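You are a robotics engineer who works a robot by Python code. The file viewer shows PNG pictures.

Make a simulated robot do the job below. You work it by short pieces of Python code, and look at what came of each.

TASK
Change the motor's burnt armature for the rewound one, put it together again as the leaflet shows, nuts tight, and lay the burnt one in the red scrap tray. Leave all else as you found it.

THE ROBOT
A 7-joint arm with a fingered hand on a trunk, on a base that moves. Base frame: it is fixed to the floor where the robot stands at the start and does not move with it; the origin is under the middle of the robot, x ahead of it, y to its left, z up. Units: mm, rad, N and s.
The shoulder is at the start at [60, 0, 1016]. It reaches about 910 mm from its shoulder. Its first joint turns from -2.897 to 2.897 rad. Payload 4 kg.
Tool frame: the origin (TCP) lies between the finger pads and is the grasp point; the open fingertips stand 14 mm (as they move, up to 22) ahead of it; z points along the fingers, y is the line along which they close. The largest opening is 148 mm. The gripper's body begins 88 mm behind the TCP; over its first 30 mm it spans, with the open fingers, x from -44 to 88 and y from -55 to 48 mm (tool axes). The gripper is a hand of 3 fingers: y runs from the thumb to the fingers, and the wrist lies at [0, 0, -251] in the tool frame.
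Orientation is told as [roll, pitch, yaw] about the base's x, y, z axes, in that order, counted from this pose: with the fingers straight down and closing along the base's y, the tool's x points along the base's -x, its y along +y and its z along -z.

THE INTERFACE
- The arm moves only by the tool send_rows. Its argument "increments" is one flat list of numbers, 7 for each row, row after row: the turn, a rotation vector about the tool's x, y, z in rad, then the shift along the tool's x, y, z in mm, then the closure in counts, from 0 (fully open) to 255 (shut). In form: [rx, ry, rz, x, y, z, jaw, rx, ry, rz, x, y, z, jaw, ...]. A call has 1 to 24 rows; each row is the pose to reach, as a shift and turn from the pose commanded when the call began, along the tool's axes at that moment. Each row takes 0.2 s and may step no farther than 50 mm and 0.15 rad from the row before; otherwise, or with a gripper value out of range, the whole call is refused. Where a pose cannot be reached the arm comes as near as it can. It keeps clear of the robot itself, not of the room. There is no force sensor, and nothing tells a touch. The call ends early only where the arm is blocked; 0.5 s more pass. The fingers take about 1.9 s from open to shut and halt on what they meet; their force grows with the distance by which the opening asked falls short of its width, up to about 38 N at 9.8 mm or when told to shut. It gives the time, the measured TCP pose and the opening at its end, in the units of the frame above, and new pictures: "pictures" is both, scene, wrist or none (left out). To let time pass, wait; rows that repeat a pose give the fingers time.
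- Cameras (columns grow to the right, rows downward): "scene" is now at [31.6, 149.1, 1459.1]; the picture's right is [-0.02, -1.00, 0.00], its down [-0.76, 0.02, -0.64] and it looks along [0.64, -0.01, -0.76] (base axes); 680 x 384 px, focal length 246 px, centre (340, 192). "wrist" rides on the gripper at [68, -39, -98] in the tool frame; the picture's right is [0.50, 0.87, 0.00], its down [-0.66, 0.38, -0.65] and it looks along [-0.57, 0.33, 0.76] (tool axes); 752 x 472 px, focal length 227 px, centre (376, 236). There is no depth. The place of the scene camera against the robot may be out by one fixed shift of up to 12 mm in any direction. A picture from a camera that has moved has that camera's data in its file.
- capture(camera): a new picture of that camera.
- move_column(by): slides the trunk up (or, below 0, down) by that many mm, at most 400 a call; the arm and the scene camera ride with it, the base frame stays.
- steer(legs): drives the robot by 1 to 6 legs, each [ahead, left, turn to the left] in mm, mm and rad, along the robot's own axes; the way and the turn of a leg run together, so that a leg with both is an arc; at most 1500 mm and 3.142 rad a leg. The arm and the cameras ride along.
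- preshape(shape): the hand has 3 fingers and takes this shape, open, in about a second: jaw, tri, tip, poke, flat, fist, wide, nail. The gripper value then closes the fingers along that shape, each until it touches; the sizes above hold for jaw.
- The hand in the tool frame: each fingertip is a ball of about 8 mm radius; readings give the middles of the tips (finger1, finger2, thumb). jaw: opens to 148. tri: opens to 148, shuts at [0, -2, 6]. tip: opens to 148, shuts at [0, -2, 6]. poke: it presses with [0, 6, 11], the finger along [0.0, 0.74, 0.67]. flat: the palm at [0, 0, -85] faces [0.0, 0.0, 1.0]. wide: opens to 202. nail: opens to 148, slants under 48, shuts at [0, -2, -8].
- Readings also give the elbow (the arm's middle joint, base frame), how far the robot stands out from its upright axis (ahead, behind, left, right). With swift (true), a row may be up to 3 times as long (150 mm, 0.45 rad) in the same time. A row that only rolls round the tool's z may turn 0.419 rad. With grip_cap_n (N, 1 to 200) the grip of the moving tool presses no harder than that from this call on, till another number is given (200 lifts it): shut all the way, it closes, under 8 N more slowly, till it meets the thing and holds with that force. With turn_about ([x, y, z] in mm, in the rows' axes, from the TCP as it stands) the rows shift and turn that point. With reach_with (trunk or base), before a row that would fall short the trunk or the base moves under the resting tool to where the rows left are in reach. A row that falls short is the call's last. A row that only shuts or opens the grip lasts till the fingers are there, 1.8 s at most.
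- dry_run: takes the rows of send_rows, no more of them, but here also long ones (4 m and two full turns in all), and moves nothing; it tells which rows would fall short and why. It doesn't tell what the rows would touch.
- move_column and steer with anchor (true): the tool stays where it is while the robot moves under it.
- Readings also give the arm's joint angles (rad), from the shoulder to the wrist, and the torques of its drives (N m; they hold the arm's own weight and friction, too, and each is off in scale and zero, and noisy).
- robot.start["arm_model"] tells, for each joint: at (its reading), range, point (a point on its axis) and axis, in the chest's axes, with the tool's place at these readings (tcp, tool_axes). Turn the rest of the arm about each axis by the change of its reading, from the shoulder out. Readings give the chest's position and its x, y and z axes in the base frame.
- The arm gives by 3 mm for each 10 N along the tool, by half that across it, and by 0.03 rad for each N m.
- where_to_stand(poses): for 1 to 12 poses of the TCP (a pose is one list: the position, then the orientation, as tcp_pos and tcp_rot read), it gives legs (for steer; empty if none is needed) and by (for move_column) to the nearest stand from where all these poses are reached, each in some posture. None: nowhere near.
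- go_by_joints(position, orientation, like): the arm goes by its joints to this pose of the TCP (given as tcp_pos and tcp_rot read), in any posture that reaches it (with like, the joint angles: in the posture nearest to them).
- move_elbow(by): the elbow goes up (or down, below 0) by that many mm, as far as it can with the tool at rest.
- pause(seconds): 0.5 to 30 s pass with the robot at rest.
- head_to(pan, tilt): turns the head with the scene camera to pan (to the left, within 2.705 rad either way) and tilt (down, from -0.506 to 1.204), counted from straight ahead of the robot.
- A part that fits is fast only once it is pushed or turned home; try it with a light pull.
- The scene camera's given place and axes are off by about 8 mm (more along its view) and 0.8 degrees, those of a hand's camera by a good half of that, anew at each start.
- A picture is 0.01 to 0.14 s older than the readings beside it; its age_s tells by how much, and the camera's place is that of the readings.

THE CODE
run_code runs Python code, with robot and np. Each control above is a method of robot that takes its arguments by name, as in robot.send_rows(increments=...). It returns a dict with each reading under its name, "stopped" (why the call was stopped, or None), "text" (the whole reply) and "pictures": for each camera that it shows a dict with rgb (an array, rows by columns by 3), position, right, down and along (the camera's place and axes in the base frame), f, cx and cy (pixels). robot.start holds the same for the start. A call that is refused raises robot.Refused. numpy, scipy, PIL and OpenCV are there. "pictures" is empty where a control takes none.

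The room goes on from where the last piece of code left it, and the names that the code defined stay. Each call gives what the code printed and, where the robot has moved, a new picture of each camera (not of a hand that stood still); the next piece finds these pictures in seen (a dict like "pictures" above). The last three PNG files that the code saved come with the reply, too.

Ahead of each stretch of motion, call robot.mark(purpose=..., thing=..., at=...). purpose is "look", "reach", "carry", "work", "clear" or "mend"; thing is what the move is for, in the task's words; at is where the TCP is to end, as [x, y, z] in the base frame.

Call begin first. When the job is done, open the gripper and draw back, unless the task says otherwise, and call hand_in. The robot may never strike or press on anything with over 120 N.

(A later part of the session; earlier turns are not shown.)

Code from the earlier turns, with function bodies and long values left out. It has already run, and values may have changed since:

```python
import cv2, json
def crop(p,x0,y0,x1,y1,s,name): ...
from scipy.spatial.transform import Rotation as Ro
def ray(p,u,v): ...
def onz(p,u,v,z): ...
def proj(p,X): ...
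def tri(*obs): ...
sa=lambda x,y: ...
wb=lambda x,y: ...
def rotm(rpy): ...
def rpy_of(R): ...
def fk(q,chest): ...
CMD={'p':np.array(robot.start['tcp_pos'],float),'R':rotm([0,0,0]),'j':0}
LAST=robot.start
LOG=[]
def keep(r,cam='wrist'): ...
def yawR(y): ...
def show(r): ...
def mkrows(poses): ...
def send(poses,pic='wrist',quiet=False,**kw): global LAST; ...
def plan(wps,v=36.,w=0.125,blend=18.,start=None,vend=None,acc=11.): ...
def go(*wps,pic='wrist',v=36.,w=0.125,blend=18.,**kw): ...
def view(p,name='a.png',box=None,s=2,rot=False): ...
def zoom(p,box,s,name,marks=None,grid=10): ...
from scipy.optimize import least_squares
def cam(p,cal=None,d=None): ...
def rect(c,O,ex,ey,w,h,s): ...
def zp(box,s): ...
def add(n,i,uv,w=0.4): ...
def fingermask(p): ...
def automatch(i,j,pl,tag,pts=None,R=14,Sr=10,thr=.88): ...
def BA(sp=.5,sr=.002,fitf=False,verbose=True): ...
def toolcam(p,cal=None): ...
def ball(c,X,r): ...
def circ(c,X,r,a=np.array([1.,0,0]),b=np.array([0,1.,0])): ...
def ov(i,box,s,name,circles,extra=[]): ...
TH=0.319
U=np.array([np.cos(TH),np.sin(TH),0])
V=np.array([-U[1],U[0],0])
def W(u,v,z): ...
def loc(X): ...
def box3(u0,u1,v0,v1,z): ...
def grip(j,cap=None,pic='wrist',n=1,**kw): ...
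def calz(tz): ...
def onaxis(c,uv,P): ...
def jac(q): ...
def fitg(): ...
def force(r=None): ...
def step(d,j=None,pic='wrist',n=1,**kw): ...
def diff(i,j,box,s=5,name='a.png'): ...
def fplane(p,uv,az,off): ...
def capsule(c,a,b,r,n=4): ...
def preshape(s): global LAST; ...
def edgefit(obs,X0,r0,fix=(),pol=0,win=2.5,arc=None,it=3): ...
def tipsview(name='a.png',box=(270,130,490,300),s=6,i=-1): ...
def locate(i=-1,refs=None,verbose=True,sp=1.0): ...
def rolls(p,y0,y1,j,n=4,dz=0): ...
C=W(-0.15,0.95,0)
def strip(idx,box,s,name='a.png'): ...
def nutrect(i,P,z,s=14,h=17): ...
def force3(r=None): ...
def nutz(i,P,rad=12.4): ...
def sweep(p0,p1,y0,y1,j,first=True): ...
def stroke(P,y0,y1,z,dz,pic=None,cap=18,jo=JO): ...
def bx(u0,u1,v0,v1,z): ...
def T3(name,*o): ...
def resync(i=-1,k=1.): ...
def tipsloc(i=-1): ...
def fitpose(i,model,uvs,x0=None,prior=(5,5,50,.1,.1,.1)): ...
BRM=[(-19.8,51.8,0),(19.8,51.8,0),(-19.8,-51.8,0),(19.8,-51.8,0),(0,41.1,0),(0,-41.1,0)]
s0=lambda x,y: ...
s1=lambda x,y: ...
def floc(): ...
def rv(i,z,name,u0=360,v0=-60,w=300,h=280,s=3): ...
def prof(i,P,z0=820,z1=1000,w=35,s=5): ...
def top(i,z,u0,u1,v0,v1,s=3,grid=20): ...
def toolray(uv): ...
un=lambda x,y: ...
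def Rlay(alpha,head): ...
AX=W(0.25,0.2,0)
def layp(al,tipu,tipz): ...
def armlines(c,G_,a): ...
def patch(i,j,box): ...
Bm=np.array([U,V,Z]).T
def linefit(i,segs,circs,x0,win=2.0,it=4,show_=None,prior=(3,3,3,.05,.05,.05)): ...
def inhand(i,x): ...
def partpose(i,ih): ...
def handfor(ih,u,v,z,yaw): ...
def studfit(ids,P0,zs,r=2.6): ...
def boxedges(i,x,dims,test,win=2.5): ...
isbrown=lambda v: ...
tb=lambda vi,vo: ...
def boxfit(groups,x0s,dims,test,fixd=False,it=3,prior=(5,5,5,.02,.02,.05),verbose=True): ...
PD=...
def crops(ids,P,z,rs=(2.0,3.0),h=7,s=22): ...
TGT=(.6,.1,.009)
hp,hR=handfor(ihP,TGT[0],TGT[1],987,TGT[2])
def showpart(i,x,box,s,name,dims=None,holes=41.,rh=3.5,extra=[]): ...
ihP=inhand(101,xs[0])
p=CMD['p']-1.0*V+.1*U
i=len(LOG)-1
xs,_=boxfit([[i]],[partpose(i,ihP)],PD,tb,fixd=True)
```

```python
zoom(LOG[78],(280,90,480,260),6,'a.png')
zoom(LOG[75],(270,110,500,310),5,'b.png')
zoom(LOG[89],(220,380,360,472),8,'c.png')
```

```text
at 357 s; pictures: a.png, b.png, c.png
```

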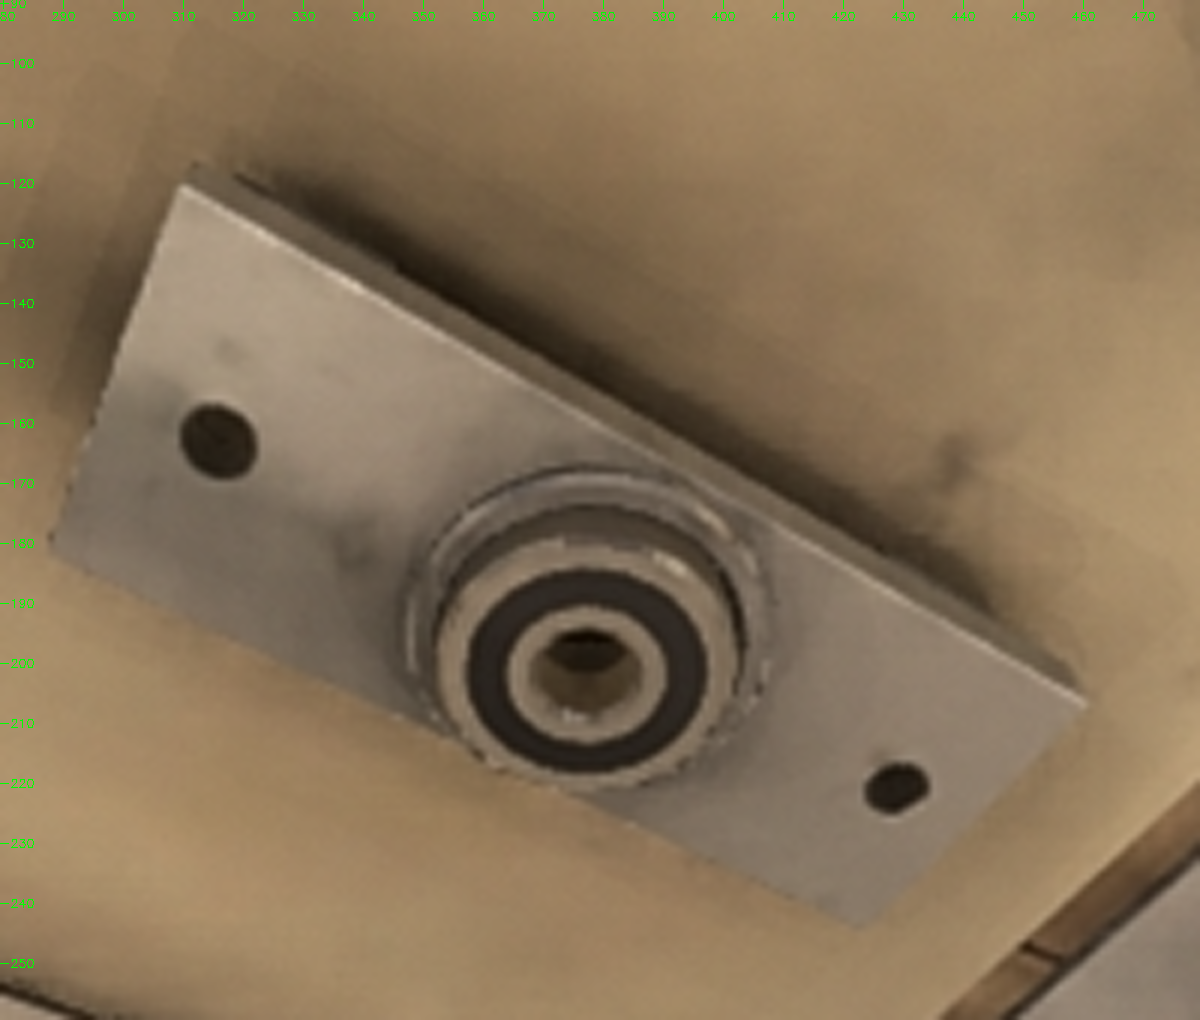

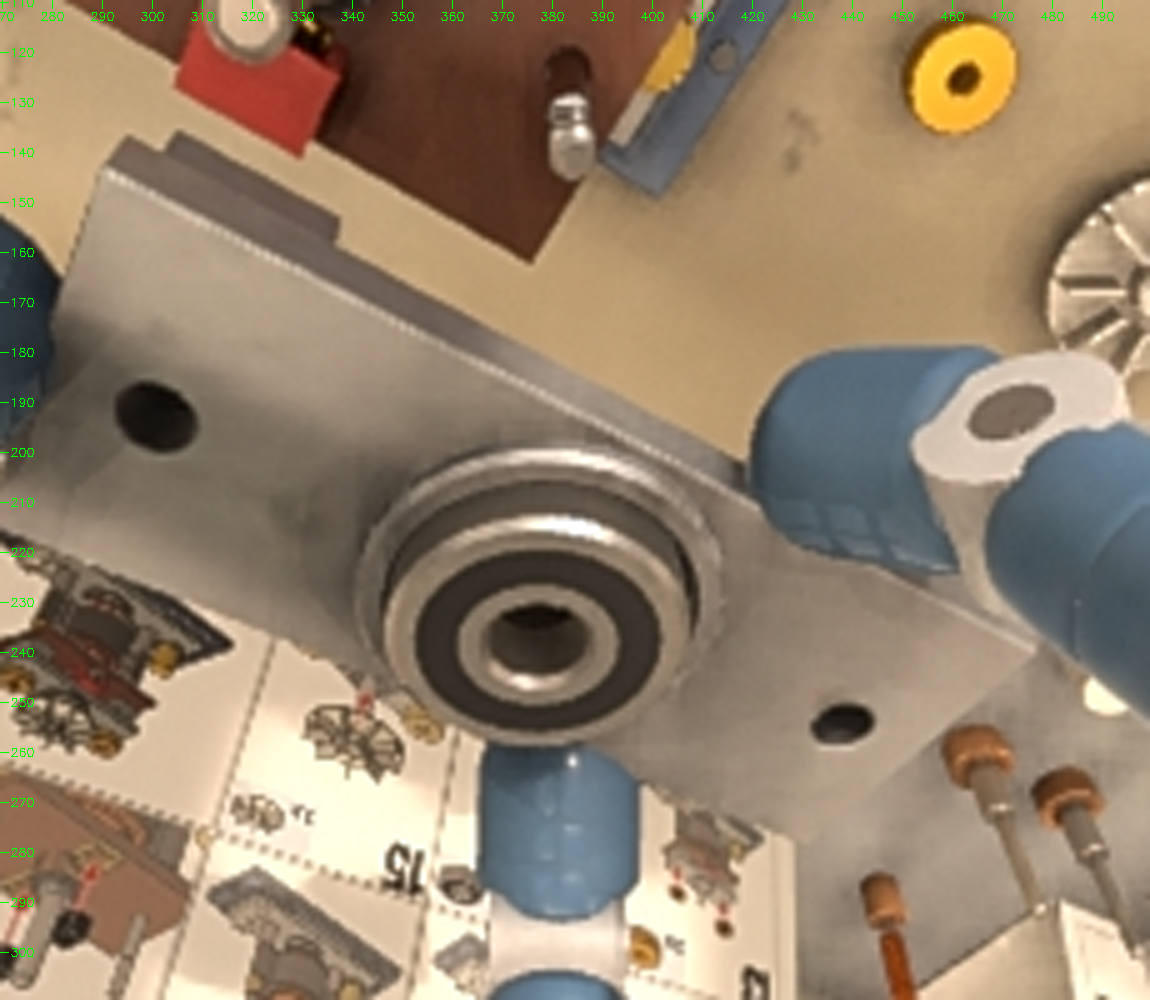

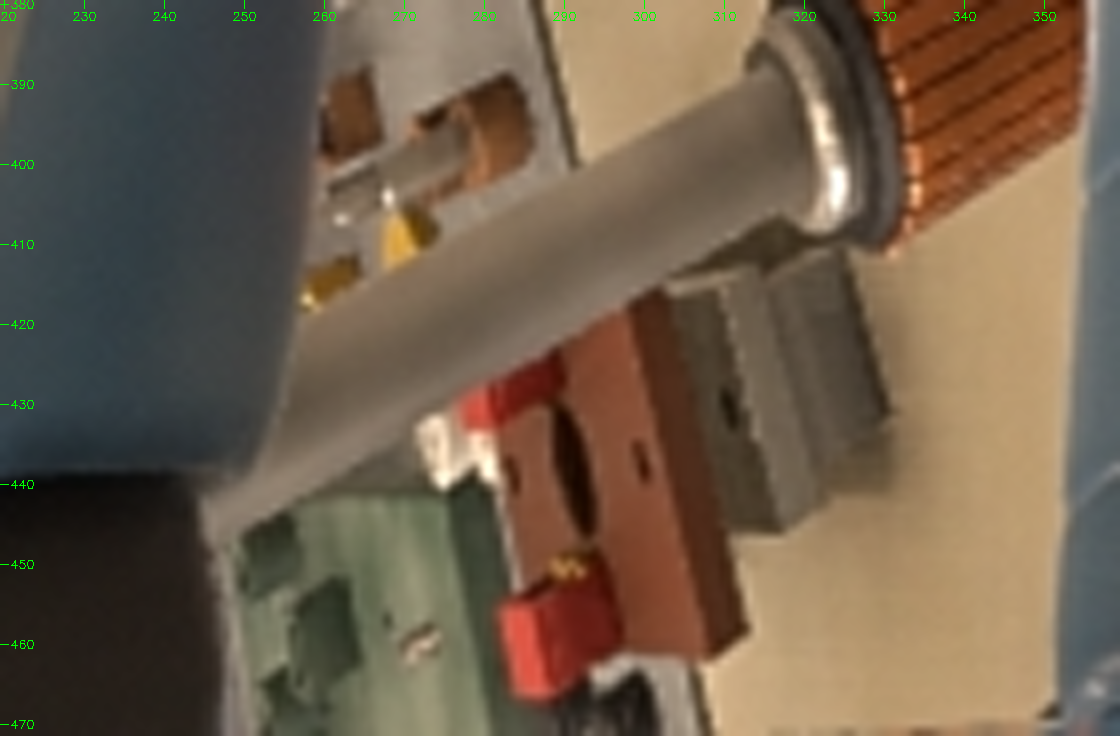

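```python
z_=zp((280,90),6)
xb=fitpose(78,BRM+[(0,0,10.1)],[z_(*q) for q in((1088,705),(862,928),(180,187),(50,545),(897,787),(219,441),(587,670))],[90,185,852,0,0,0.01])
YBR=TH+xb[5];BG=W(xb[0]+27.5*np.sin(xb[5]),xb[1]-27.5,0);zg=xb[2]+1.2
robot.mark(purpose='clear',thing='brush plate',at=list(CMD['p']+[0,0,90]))
grip(100,pic=None,quiet=True)
p=CMD['p'].copy()
robot.mark(purpose='reach',thing='top bracket',at=list(BG+[0,0,zg]))
go((p+[0,0,50],None,100,24),(p+[0,0,98],None,104),(BG+[0,0,985]-10*U-12*V,YBR,136),(BG+[0,0,890],YBR,136,28),(BG+[0,0,zg+1],YBR,136,12),blend=22)
locate();print(tipsloc())
BD=np.array([19.8,51.8,7.9])
showpart(-1,xb,(270,110,560,330),4,'a.png',dims=BD)
```

```text
pose [ 90.54 185.07 850.74] [0.028, 0.01, 0.014] err 1.42
t 362.7 pos [467.4, 354.8, 850.2] rot [0.003, -0.002, 0.334] w 69.1 stop None 
 cmd [466.06 353.64 852.94] [0.0, 0.0, 0.333] 136.0 tips [[36.3, 20.6, 5.9], [-38.2, 20.8, 5.9], [0.1, -43.0, 6.2]] 
 q [-0.185, 0.901, 0.888, 1.431, -0.728, 1.154, -0.723] tau [0.44, -16.14, 4.64, -4.61, -0.04, 0.01, 0.02]
 pic 104
 pic 104 n 55 err 0.57 TCP loc [ 92.42 157.88 851.3 ] minus cmd [ 1.5   0.31 -1.64] rpy [0.0031, -0.001, 0.3331]
[[ 55.84 177.98 845.42]
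 [130.33 179.24 845.5 ]
 [ 92.93 114.9  844.96]]
at 363 s; pictures: scene, wrist, a.png
```

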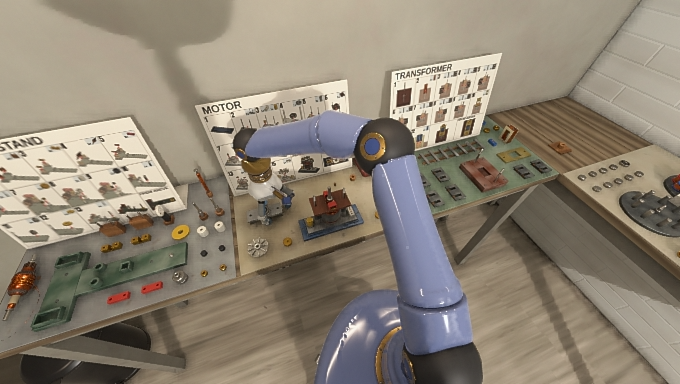

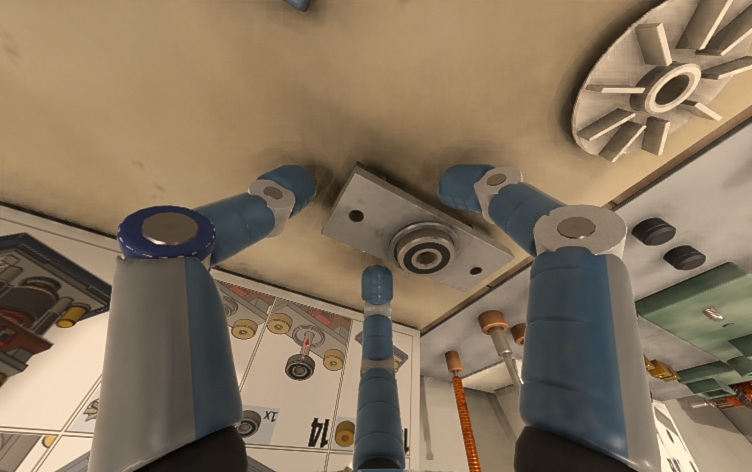

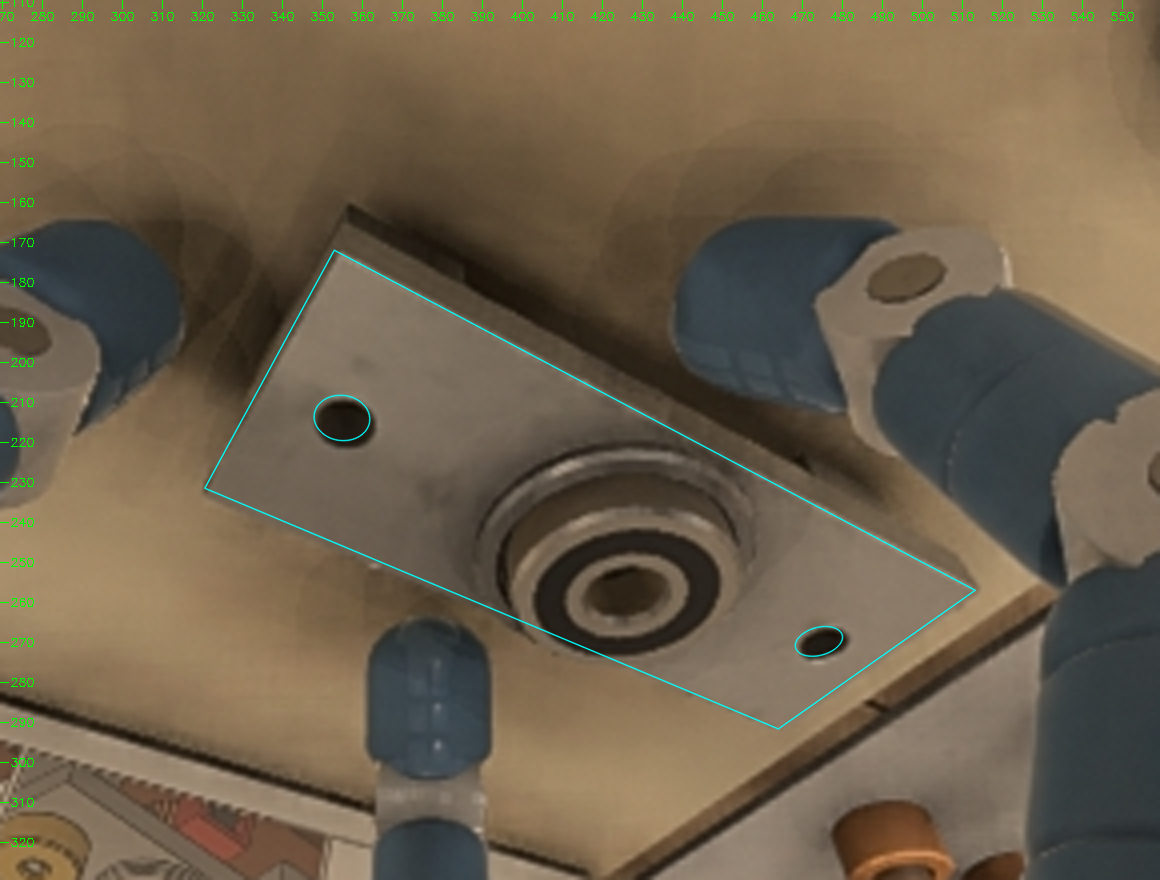

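```python
def brfeat(d):
    w,l,t,h,rh,hb,r1,r2=d
    P=[];T=[];K=[]
    def seg(a,b,k):
        a=np.array(a,float);b=np.array(b,float)
        for f in np.linspace(.04,.96,30 if k[0]=='L' else 14): P.append(a+(b-a)*f);T.append((b-a)/np.linalg.norm(b-a));K.append(k)
    def cir(ce,r,k,n):
        for a in np.linspace(0,2*np.pi,n,endpoint=False): P.append(np.array(ce)+r*np.array([np.cos(a),np.sin(a),0]));T.append([-np.sin(a),np.cos(a),0]);K.append(k)
    seg((w,-l,0),(w,l,0),'Lb');seg((-w,-l,0),(-w,l,0),'Lf');seg((-w,l,0),(w,l,0),'El');seg((-w,-l,0),(w,-l,0),'Er')
    cir((0,h,0),rh,'hl',24);cir((0,-h,0),rh,'hr',24);cir((0,0,hb),r1,'b1',36);cir((0,0,hb),r2,'b2',48)
    return np.array(P),np.array(T),np.array(K)
def bredges(i,x,d,skip=(),win=2.):
    c=cam(LOG[i]);I=cv2.GaussianBlur(LOG[i]['rgb'].astype(np.float32),(0,0),.55);P,T,K=brfeat(d)
    pts=lambda P:C+(Ro.from_rotvec(x[3:]).apply(P)+x[:3])@Bm.T
    u=proj(c,pts(P));t=proj(c,pts(P+.1*T))-u;n=np.c_[t[:,1],-t[:,0]];n/=np.linalg.norm(n,axis=1,keepdims=True)
    s=np.arange(-win,win+.01,.125);q=(u[:,None]+s[None,:,None]*n[:,None]).astype(np.float32)
    v=cv2.remap(I,q[...,0],q[...,1],cv2.INTER_CUBIC);g=np.linalg.norm(np.gradient(v,axis=1),axis=2);g=cv2.blur(g,(7,1));k=g.argmax(1)
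    blue=((v[...,2]>v[...,0]*1.05).any(1))
    ok=(k>1)&(k<len(s)-2)&(g.max(1)>.8)&~blue&~np.isin(K,skip)&~((K=='Lb')&(P[:,1]>-10)&(P[:,1]<32))
    return c,ok,q[np.arange(len(k)),k][ok],n[ok]
def brfit(groups,x0s,d0,fixd=True,skip=(),prior=(5,5,5,.05,.05,.05),it=4):
    xs=[np.array(x,float) for x in x0s];d=np.array(d0,float);n=len(xs)
    for _ in range(it):
        E=[[bredges(i,xs[g],d,skip if not isinstance(skip,dict) else skip.get(i,())) for i in ids] for g,ids in enumerate(groups)]
        def res(y):
            P=brfeat(d if fixd else y[6*n:])[0];r=[]
            for g,gg in enumerate(E):
                x=y[6*g:6*g+6];X=C+(Ro.from_rotvec(x[3:]).apply(P)+x[:3])@Bm.T
                for c,ok,q,nn in gg: r.append(((proj(c,X[ok])-q)*nn).sum(1)/.3)
                r.append((x-x0s[g])/prior)
            return np.concatenate(r)
        o=least_squares(res,np.r_[np.concatenate(xs),[] if fixd else d],loss='soft_l1',x_scale='jac');xs=[o.x[6*g:6*g+6] for g in range(n)]
        if not fixd:d=o.x[6*n:]
    print('dims',d,'med',np.round(np.median(abs(o.fun))*.3,2))
    for gg,x in zip(E,xs): print('  ',[int(e[1].sum()) for e in gg],x[:3],np.round(x[3:],4).tolist())
    return xs,d
def brshow(i,x,d,box,s,name,extra=[]):
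    c=cam(LOG[i]);P=brfeat(d)[0];zoom(LOG[i],box,s,name,list(proj(c,C+(Ro.from_rotvec(x[3:]).apply(P)+x[:3])@Bm.T))+[circ(c,X,r) for X,r in extra])
d0=[19.8,51.8,7.9,41,3.6,9.,7.7,11.3]
for i in(49,59,64,68,71):
    if 'T' not in LOG[i]: locate(i,verbose=False)
xs,BDM=brfit([[78],[104],[75],[64],[68,71]],[[90.3,185.1,851.6,0,0,.014],[90.6,185.3,851.6,0,0,.014],[24.5,49.9,1034.5,0,0,.01],[0,0,961.5,0,0,.009],[.4,0,961.5,0,0,.009]],d0,fixd=False,skip={64:('hl','hr'),68:('hl','hr'),71:('hl','hr')},prior=(3,3,3,.01,.01,.03),it=5)
brshow(104,xs[1],BDM,(300,150,530,310),5,'a.png');brshow(71,xs[4],BDM,(260,110,490,290),5,'b.png')
```

```text
dims [      19.88       51.88 74850060.42       40.92        3.6         9.18
        7.88       12.02] med 0.14
   [201] [ 90.29 185.02 851.88] [0.0195, -0.0067, 0.0117]
   [202] [ 88.87 184.88 853.71] [-0.0104, 0.0102, -0.004]
   [188] [  23.69   49.21 1035.41] [-0.0003, -0.0053, 0.0106]
   [129] [  0.31  -1.09 962.5 ] [0.007, -0.0073, 0.0153]
   [145, 145] [  0.05   0.06 962.73] [0.0111, -0.0012, 0.01]
at 363 s; pictures: a.png, b.png
```

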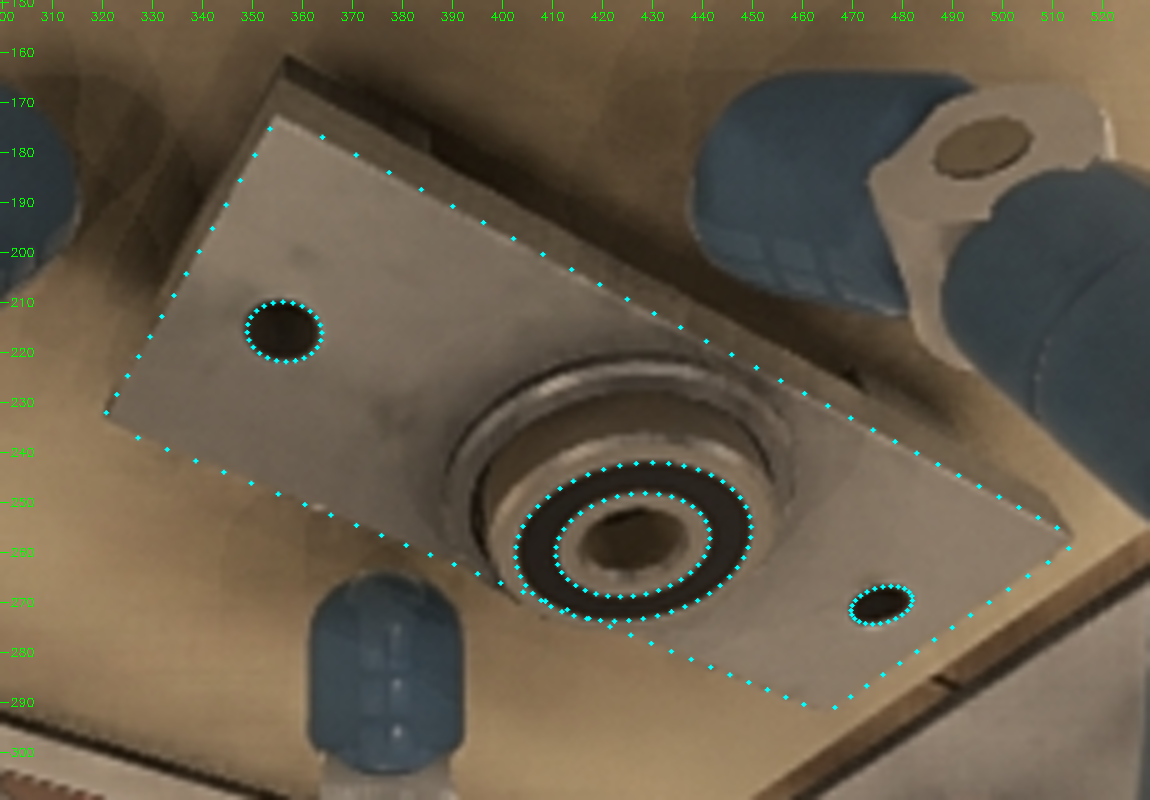

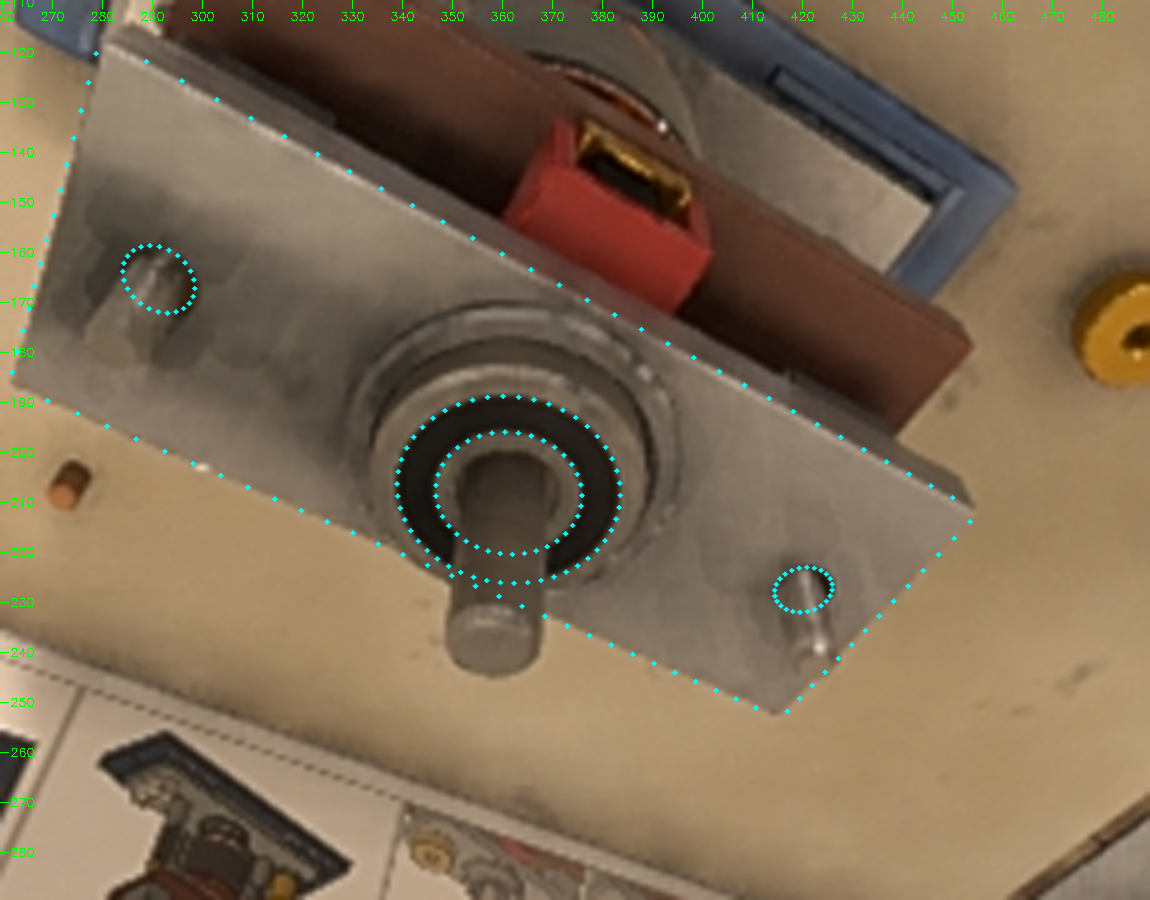

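```python
BDM[2]=7.9
xs,_=brfit([[78],[104],[78,104],[64],[68,71]],[[90.3,185.1,851.6,0,0,.014],[89.6,185,853,0,0,.0],[90,185,852,0,0,.01],[0,0,961.5,0,0,.009],[.4,0,961.5,0,0,.009]],BDM,skip={64:('hl','hr'),68:('hl','hr'),71:('hl','hr')},prior=(3,3,3,.0003,.0003,.03),it=5)
print(loc(LOG[104]['T']),loc(LOG[104]['tp']),loc(LOG[78]['T']),loc(LOG[78]['tp']))
```

```text
dims [19.88 51.88  7.9  40.92  3.6   9.18  7.88 12.02] med 0.25
   [201] [ 90.15 184.98 852.09] [0.0057, -0.0001, 0.0054]
   [201] [ 89.12 185.08 853.41] [-0.0036, 0.0001, -0.0003]
   [200, 203] [ 89.52 185.07 853.04] [-0.0001, 0.0001, 0.0018]
   [129] [  0.07  -1.09 962.75] [0.0002, -0.0001, 0.0101]
   [146, 144] [  0.05   0.03 962.72] [0.0062, -0.0, 0.008]
[ 92.42 157.88 851.3 ] [ 92.55 158.25 850.2 ] [ 90.96 184.75 885.24] [ 90.83 184.93 886.2 ]
at 363 s; pictures: none, as the robot has not moved
```

```python
q=CMD['p']-2.9*U+[0,0,3.0];R_=yawR(.323)
send([(q,R_,146),(q,R_,255)],grip_cap_n=13,quiet=True);locate();print(LAST['fingertips'],floc())
i=len(LOG)-1;xs,_=brfit([[i]],[[89.5,188,852.8,0,0,.003]],BDM,prior=(3,5,3,.01,.01,.03),it=6)
brshow(i,xs[0],BDM,(300,140,540,310),5,'a.png')
```

```text
pic 105
 pic 105 n 61 err 0.56 TCP loc [ 89.63 157.68 854.53] minus cmd [ 1.62  0.11 -1.41] rpy [0.0016, -0.0012, 0.3227]
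[[26.0, 14.1, 5.1], [-25.3, 14.2, 6.4], [0.0, -27.5, 5.3]] [-0.3  0.1 -0.4]
dims [19.88 51.88  7.9  40.92  3.6   9.18  7.88 12.02] med 0.13
   [181] [ 88.59 186.26 853.82] [-0.011, 0.008, -0.0039]
at 364 s; pictures: scene, wrist, a.png
```

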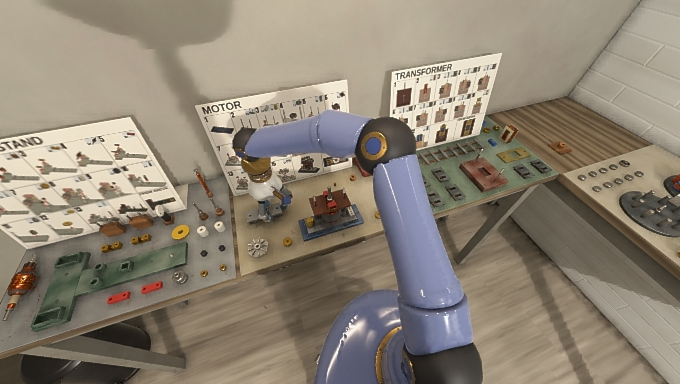

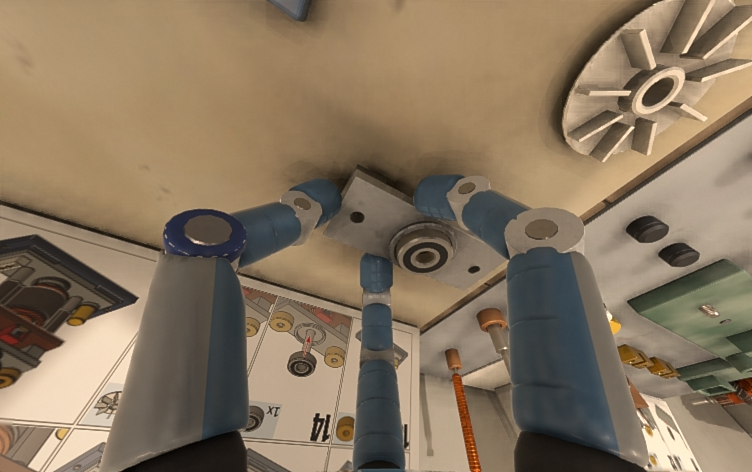

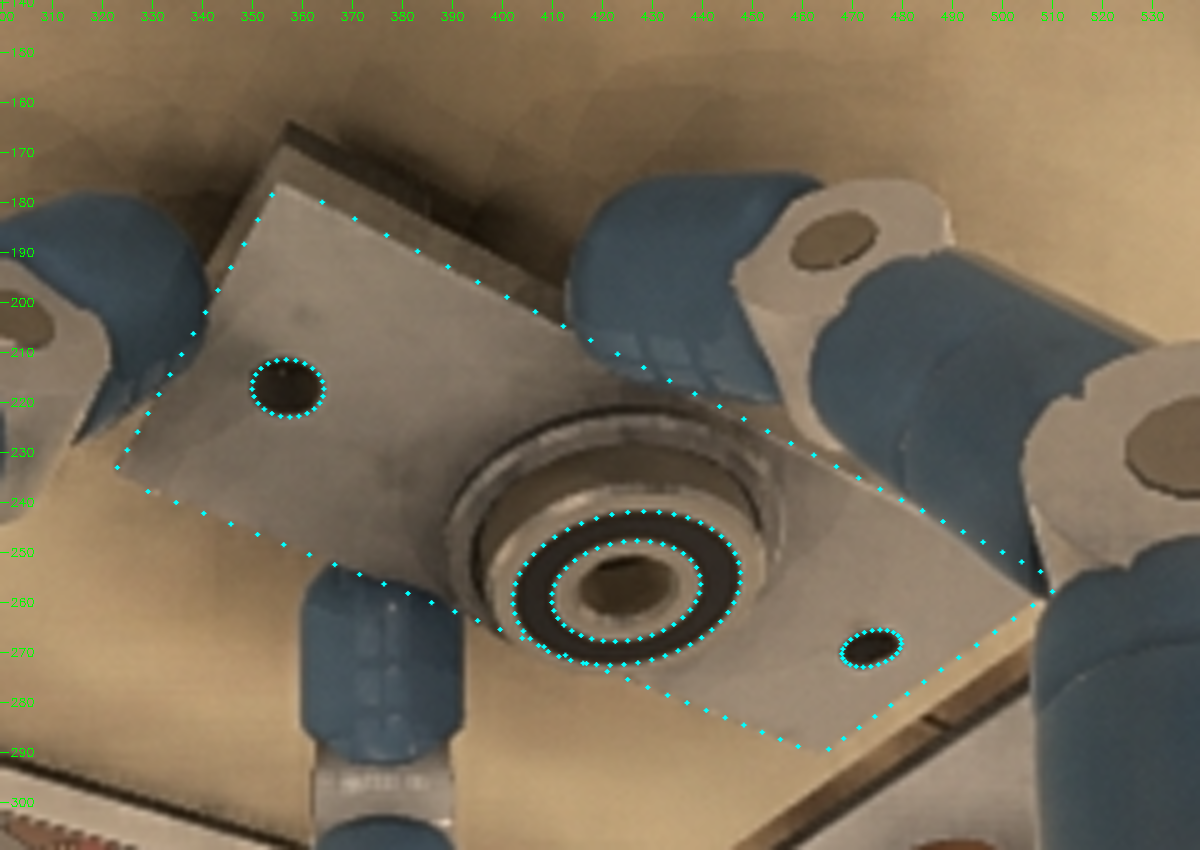

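```python
xb105=xs[0].copy();ihB=inhand(105,xb105)
robot.mark(purpose='carry',thing='top bracket',at=list(W(0.6,-29,963)))
p=CMD['p'].copy()
send([(p+[0,0,d],CMD['R'],255) for d in (2,6,13,22,32)]);locate();print(floc())
i=len(LOG)-1;x0=partpose(i,ihB);print(x0[:3],x0[3:].round(4).tolist());xs,_=brfit([[i]],[x0],BDM,prior=(3,5,3,.05,.05,.03),it=8)
brshow(i,xs[0],BDM,(300,140,540,310),5,'a.png')
```

```text
t 365.9 pos [463.8, 355.2, 887.6] rot [0.0, -0.002, 0.324] w 42.4 stop None 
 cmd [463.31 352.73 887.94] [0.0, 0.0, 0.323] 255 tips [[25.8, 13.6, 4.5], [-24.9, 14.4, 5.1], [0.1, -25.4, 4.5]] 
 q [-0.18, 0.846, 0.913, 1.403, -0.684, 1.22, -0.737] tau [-0.51, -16.03, 4.7, -5.77, 0.1, 0.13, -0.05]
 pic 106
 pic 106 n 97 err 0.43 TCP loc [ 90.19 158.63 887.29] minus cmd [ 2.17  1.06 -0.65] rpy [-0.0004, -0.0016, 0.3239]
[ 0.4  0.3 -2.2]
[ 89.11 187.21 886.53] [-0.0131, 0.0076, -0.0026]
dims [19.88 51.88  7.9  40.92  3.6   9.18  7.88 12.02] med 0.33
   [122] [ 88.26 186.06 887.43] [-0.0071, 0.0219, 0.0241]
at 366 s; pictures: scene, wrist, a.png
```

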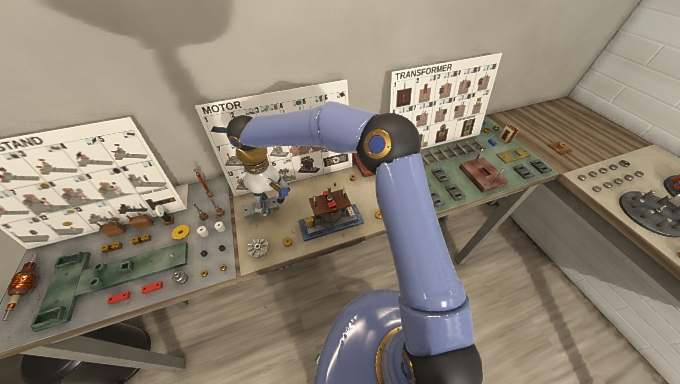

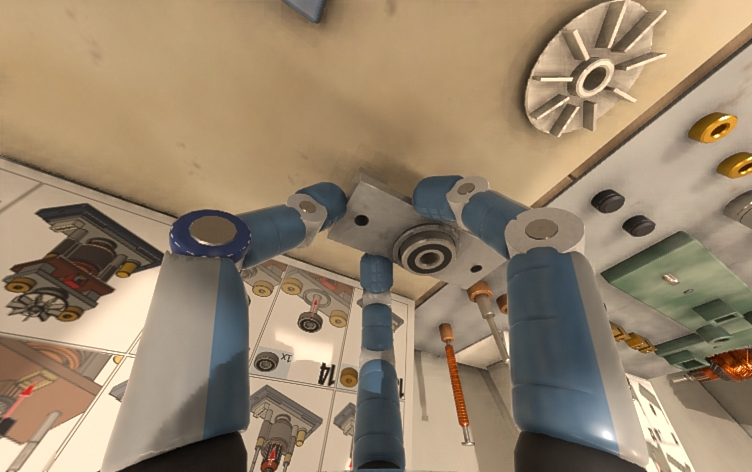

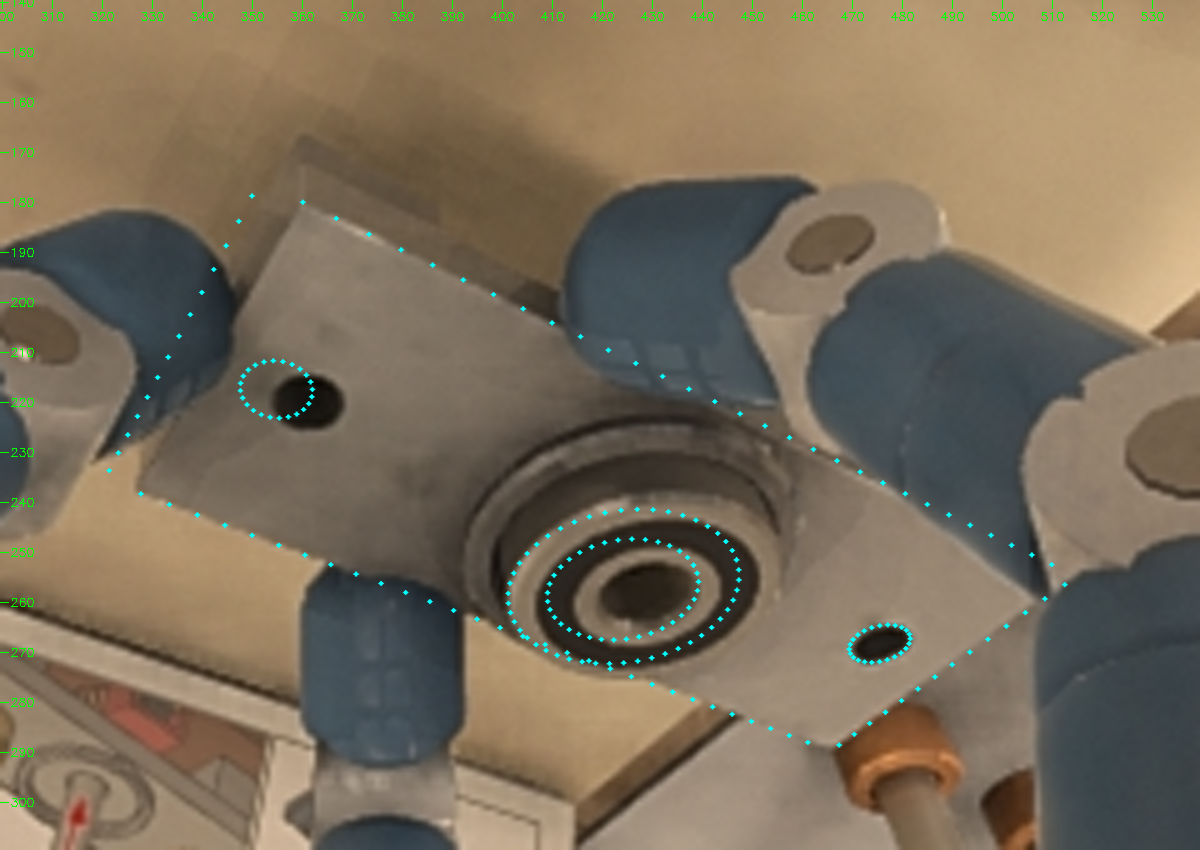

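```python
BRM2=[(-19.88,51.88,0),(19.88,51.88,0),(-19.88,-51.88,0),(19.88,-51.88,0),(0,40.92,0),(0,-40.92,0),(0,0,9.18)]
z_=zp((300,140),5)
x=fitpose(106,BRM2,[z_(*q) for q in((1049,600),(838,745),(303,200),(136,492),(880,643),(308,402),(645,592))],x0)
xs,_=brfit([[106]],[x],BDM,prior=(3,5,3,.05,.05,.03),it=6)
brshow(106,xs[0],BDM,(300,140,540,310),5,'a.png')
ihB=inhand(106,xs[0]);print(ihB[0],inhand(105,xb105)[0])
```

```text
pose [ 90.73 190.66 884.18] [-0.017, 0.001, 0.003] err 3.37
dims [19.88 51.88  7.9  40.92  3.6   9.18  7.88 12.02] med 0.13
   [175] [ 88.91 189.65 886.29] [-0.0431, 0.0093, -0.0009]
[ 1.12 31.03  0.98] [ 0.94 28.58  0.75]
at 366 s; pictures: a.png
```

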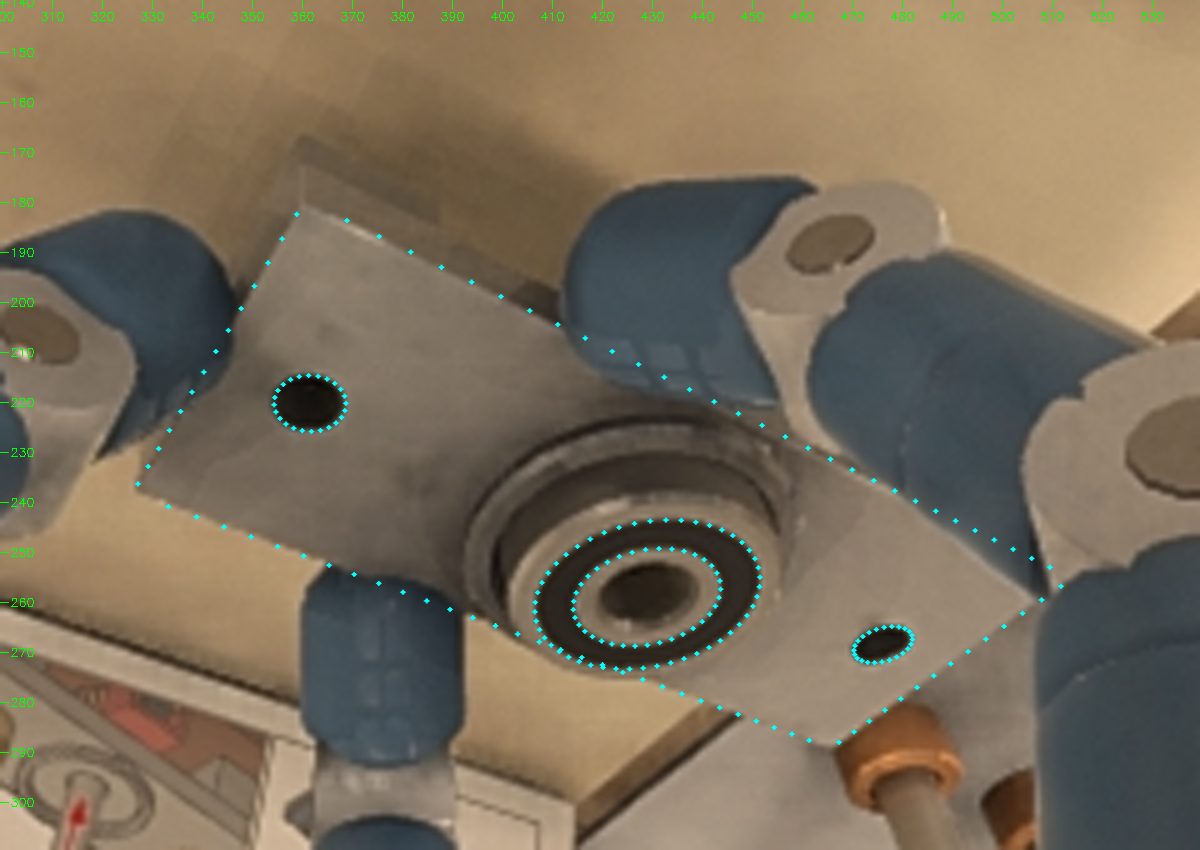

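```python
def handfor2(ih,x):
    R=Bm@Ro.from_rotvec(x[3:]).as_matrix()@ih[1].T;return W(*x[:3])-R@ih[0],R
BT=np.array([.1,-.2,1007,-.008,.006,.006])
hp,hR=handfor2(ihB,BT);print(loc(hp),rpy_of(hR).round(4).tolist())
resync(k=.7)
go((W(84,145,985),hR,255),(W(45,70,1040),hR,255),(hp+[0,0,32],hR,255,24),(hp,hR,255,9),v=30,blend=20)
locate();print(floc())
i=len(LOG)-1;x0=partpose(i,ihB);print(x0[:3],x0[3:].round(4).tolist())
brshow(i,x0,BDM,(300,120,540,310),5,'a.png')
```

```text
[   1.58  -31.23 1006.91] [0.0347, -0.005, 0.3306]
t 369.8 pos [440.6, 145.3, 1005.1] rot [0.037, -0.005, 0.333] w 42.1 stop None 
 cmd [ 440.44  146.35 1006.91] [0.035, -0.005, 0.331] 255.0 tips [[24.9, 14.9, 4.3], [-25.1, 14.7, 5.2], [0.1, -25.2, 4.5]] 
 q [0.656, 0.387, 1.253, 1.778, -0.354, 1.243, -1.216] tau [0.41, -8.33, 3.22, -7.0, 0.1, -0.04, -0.06]
 pic 107
 pic 107 n 686 err 0.17 TCP loc [   1.95  -31.57 1005.37] minus cmd [ 0.37 -0.35 -1.54] rpy [0.0333, -0.0047, 0.332]
[ 0.1  0.1 -3.7]
[   0.43   -0.55 1005.41] [-0.0095, 0.0063, 0.0074]
at 370 s; pictures: scene, wrist, a.png
```

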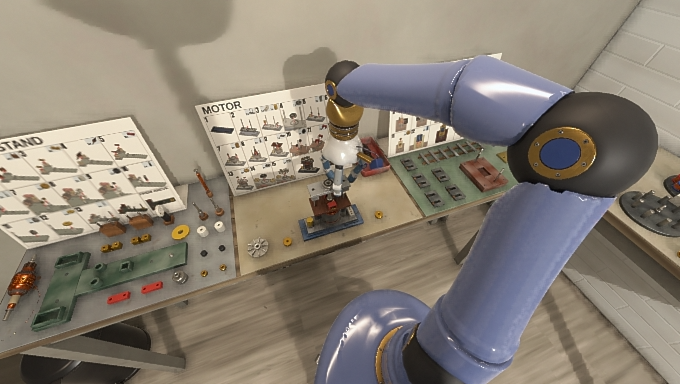

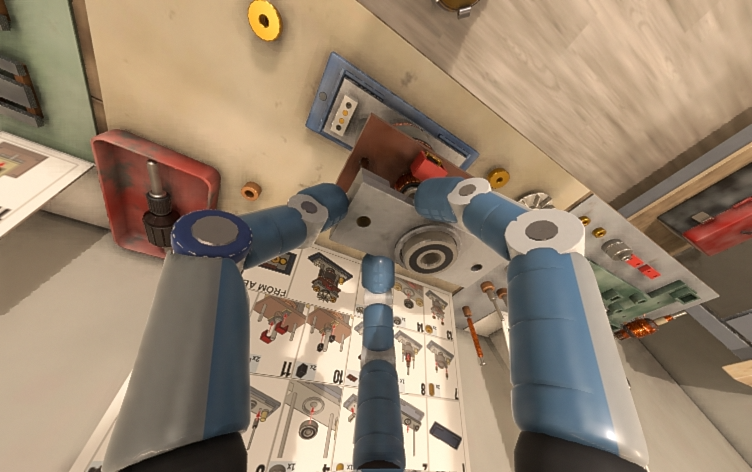

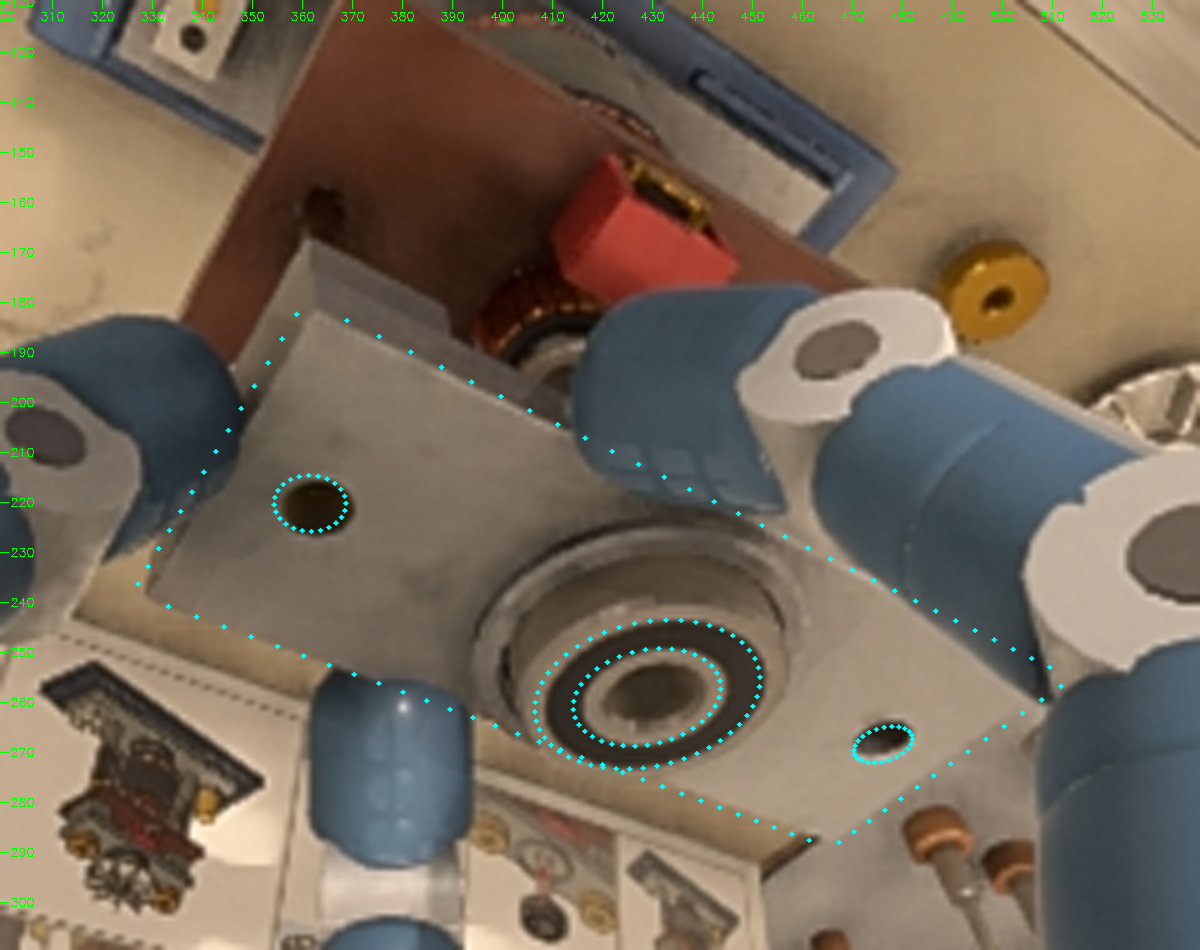

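```python
z_=zp((300,120),5)
def pick(i,uvs,x0,idx=None):
    M=BRM2 if idx is None else [BRM2[k] for k in idx];return fitpose(i,M,uvs,x0,prior=(5,5,5,.1,.1,.1))
x=pick(107,[z_(*q) for q in((310,308),(146,595),(880,738),(316,508),(654,692))],x0,[2,3,4,5,6])
xs,_=brfit([[107]],[x],BDM,prior=(3,5,3,.05,.05,.03),it=6)
xs2,_=brfit([[106],[107],[105]],[partpose(106,ihB),xs[0],xb105],BDM,skip=('Lf','Er','El','Lb'),prior=(3,5,3,.05,.05,.03),it=6)
brshow(107,xs[0],BDM,(300,120,540,310),5,'a.png')
```

```text
pose [   1.33    1.1  1003.26] [-0.013, -0.006, 0.019] err 0.95
dims [19.88 51.88  7.9  40.92  3.6   9.18  7.88 12.02] med 0.14
   [177] [   0.64    0.72 1004.7 ] [-0.0281, 0.0027, 0.0066]
dims [19.88 51.88  7.9  40.92  3.6   9.18  7.88 12.02] med 0.13
   [132] [ 88.76 189.47 886.51] [-0.0473, 0.0049, -0.0039]
   [132] [   0.33    0.35 1005.09] [-0.0342, 0.0011, 0.0023]
   [132] [ 88.4  186.05 854.07] [-0.0145, 0.0055, -0.0071]
at 370 s; pictures: a.png
```

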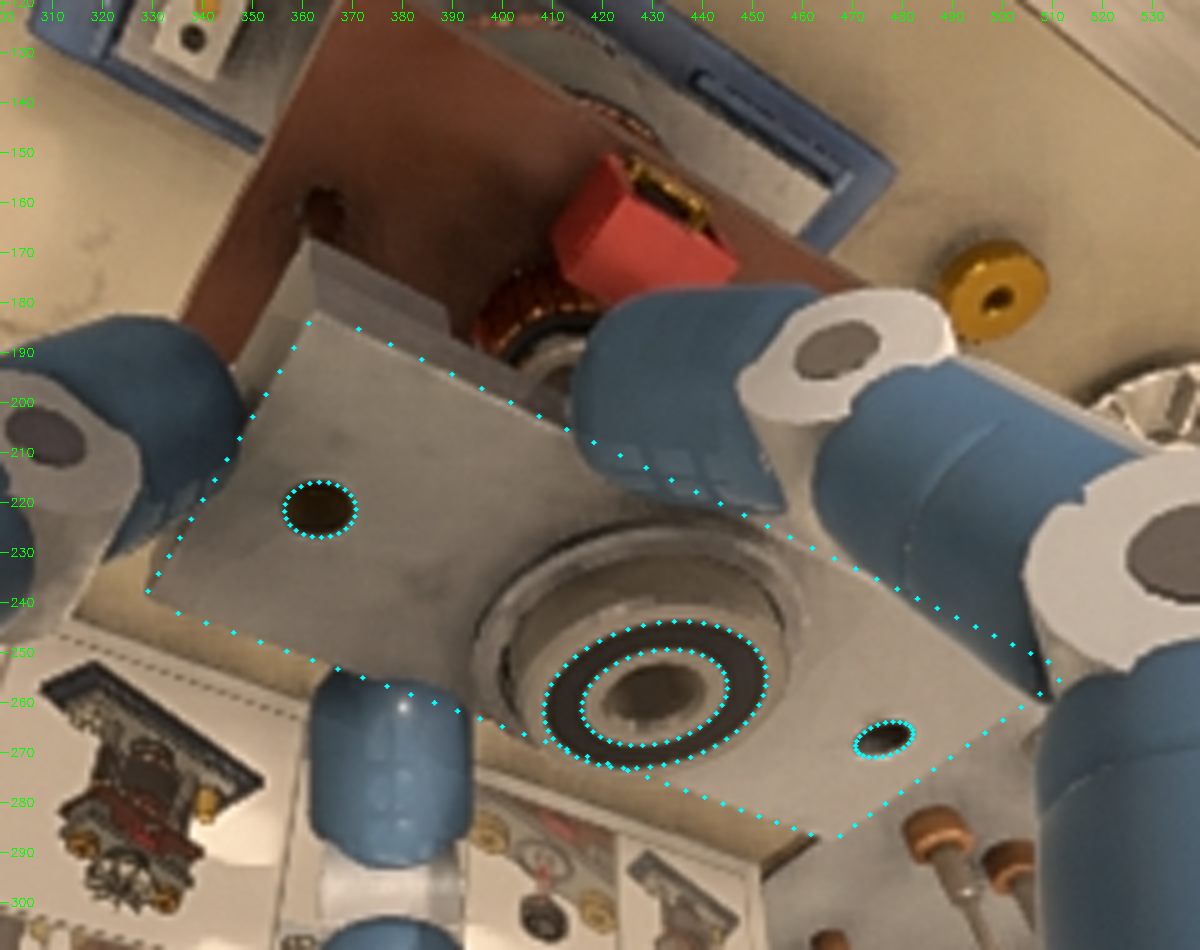

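```python
ihB=inhand(107,xs[0])
def cmdfor(i,ih,x):
    hp,hR=handfor2(ih,np.array(x,float));p=LOG[i]
    return hp-(p['T']-p['cp']),hR@p['Rt'].T@p['cR']
rows=[cmdfor(107,ihB,[.15,-.3,z,-.005,.006,.006])+(255,) for z in (1004.3,1003,1001,999,997.5)]
send(rows);locate();print(floc())
i=len(LOG)-1;x0=partpose(i,ihB);print(x0[:3],x0[3:].round(4).tolist())
xs,_=brfit([[i]],[x0],BDM,prior=(3,5,3,.05,.05,.03),it=6)
brshow(i,xs[0],BDM,(300,120,540,310),5,'a.png')
```

```text
t 371.1 pos [440.9, 144.4, 998.3] rot [0.061, -0.007, 0.333] w 42.1 stop None 
 cmd [440.28 145.22 998.96] [0.058, -0.002, 0.33] 255 tips [[24.9, 14.9, 4.3], [-25.1, 14.7, 5.2], [0.1, -25.2, 4.5]] 
 q [0.681, 0.396, 1.258, 1.803, -0.34, 1.211, -1.232] tau [0.35, -8.25, 3.05, -6.49, 0.08, 0.04, -0.03]
 pic 108
 pic 108 n 704 err 0.17 TCP loc [  0.74 -32.87 997.34] minus cmd [-0.33 -0.62 -1.62] rpy [0.0594, -0.006, 0.3317]
[ 0.4  0.3 -2.7]
[ -0.56  -0.58 997.51] [-0.002, 0.0016, 0.0064]
dims [19.88 51.88  7.9  40.92  3.6   9.18  7.88 12.02] med 0.14
   [180] [ -0.53  -0.69 997.65] [0.0052, 0.0036, 0.0047]
at 371 s; pictures: scene, wrist, a.png
```

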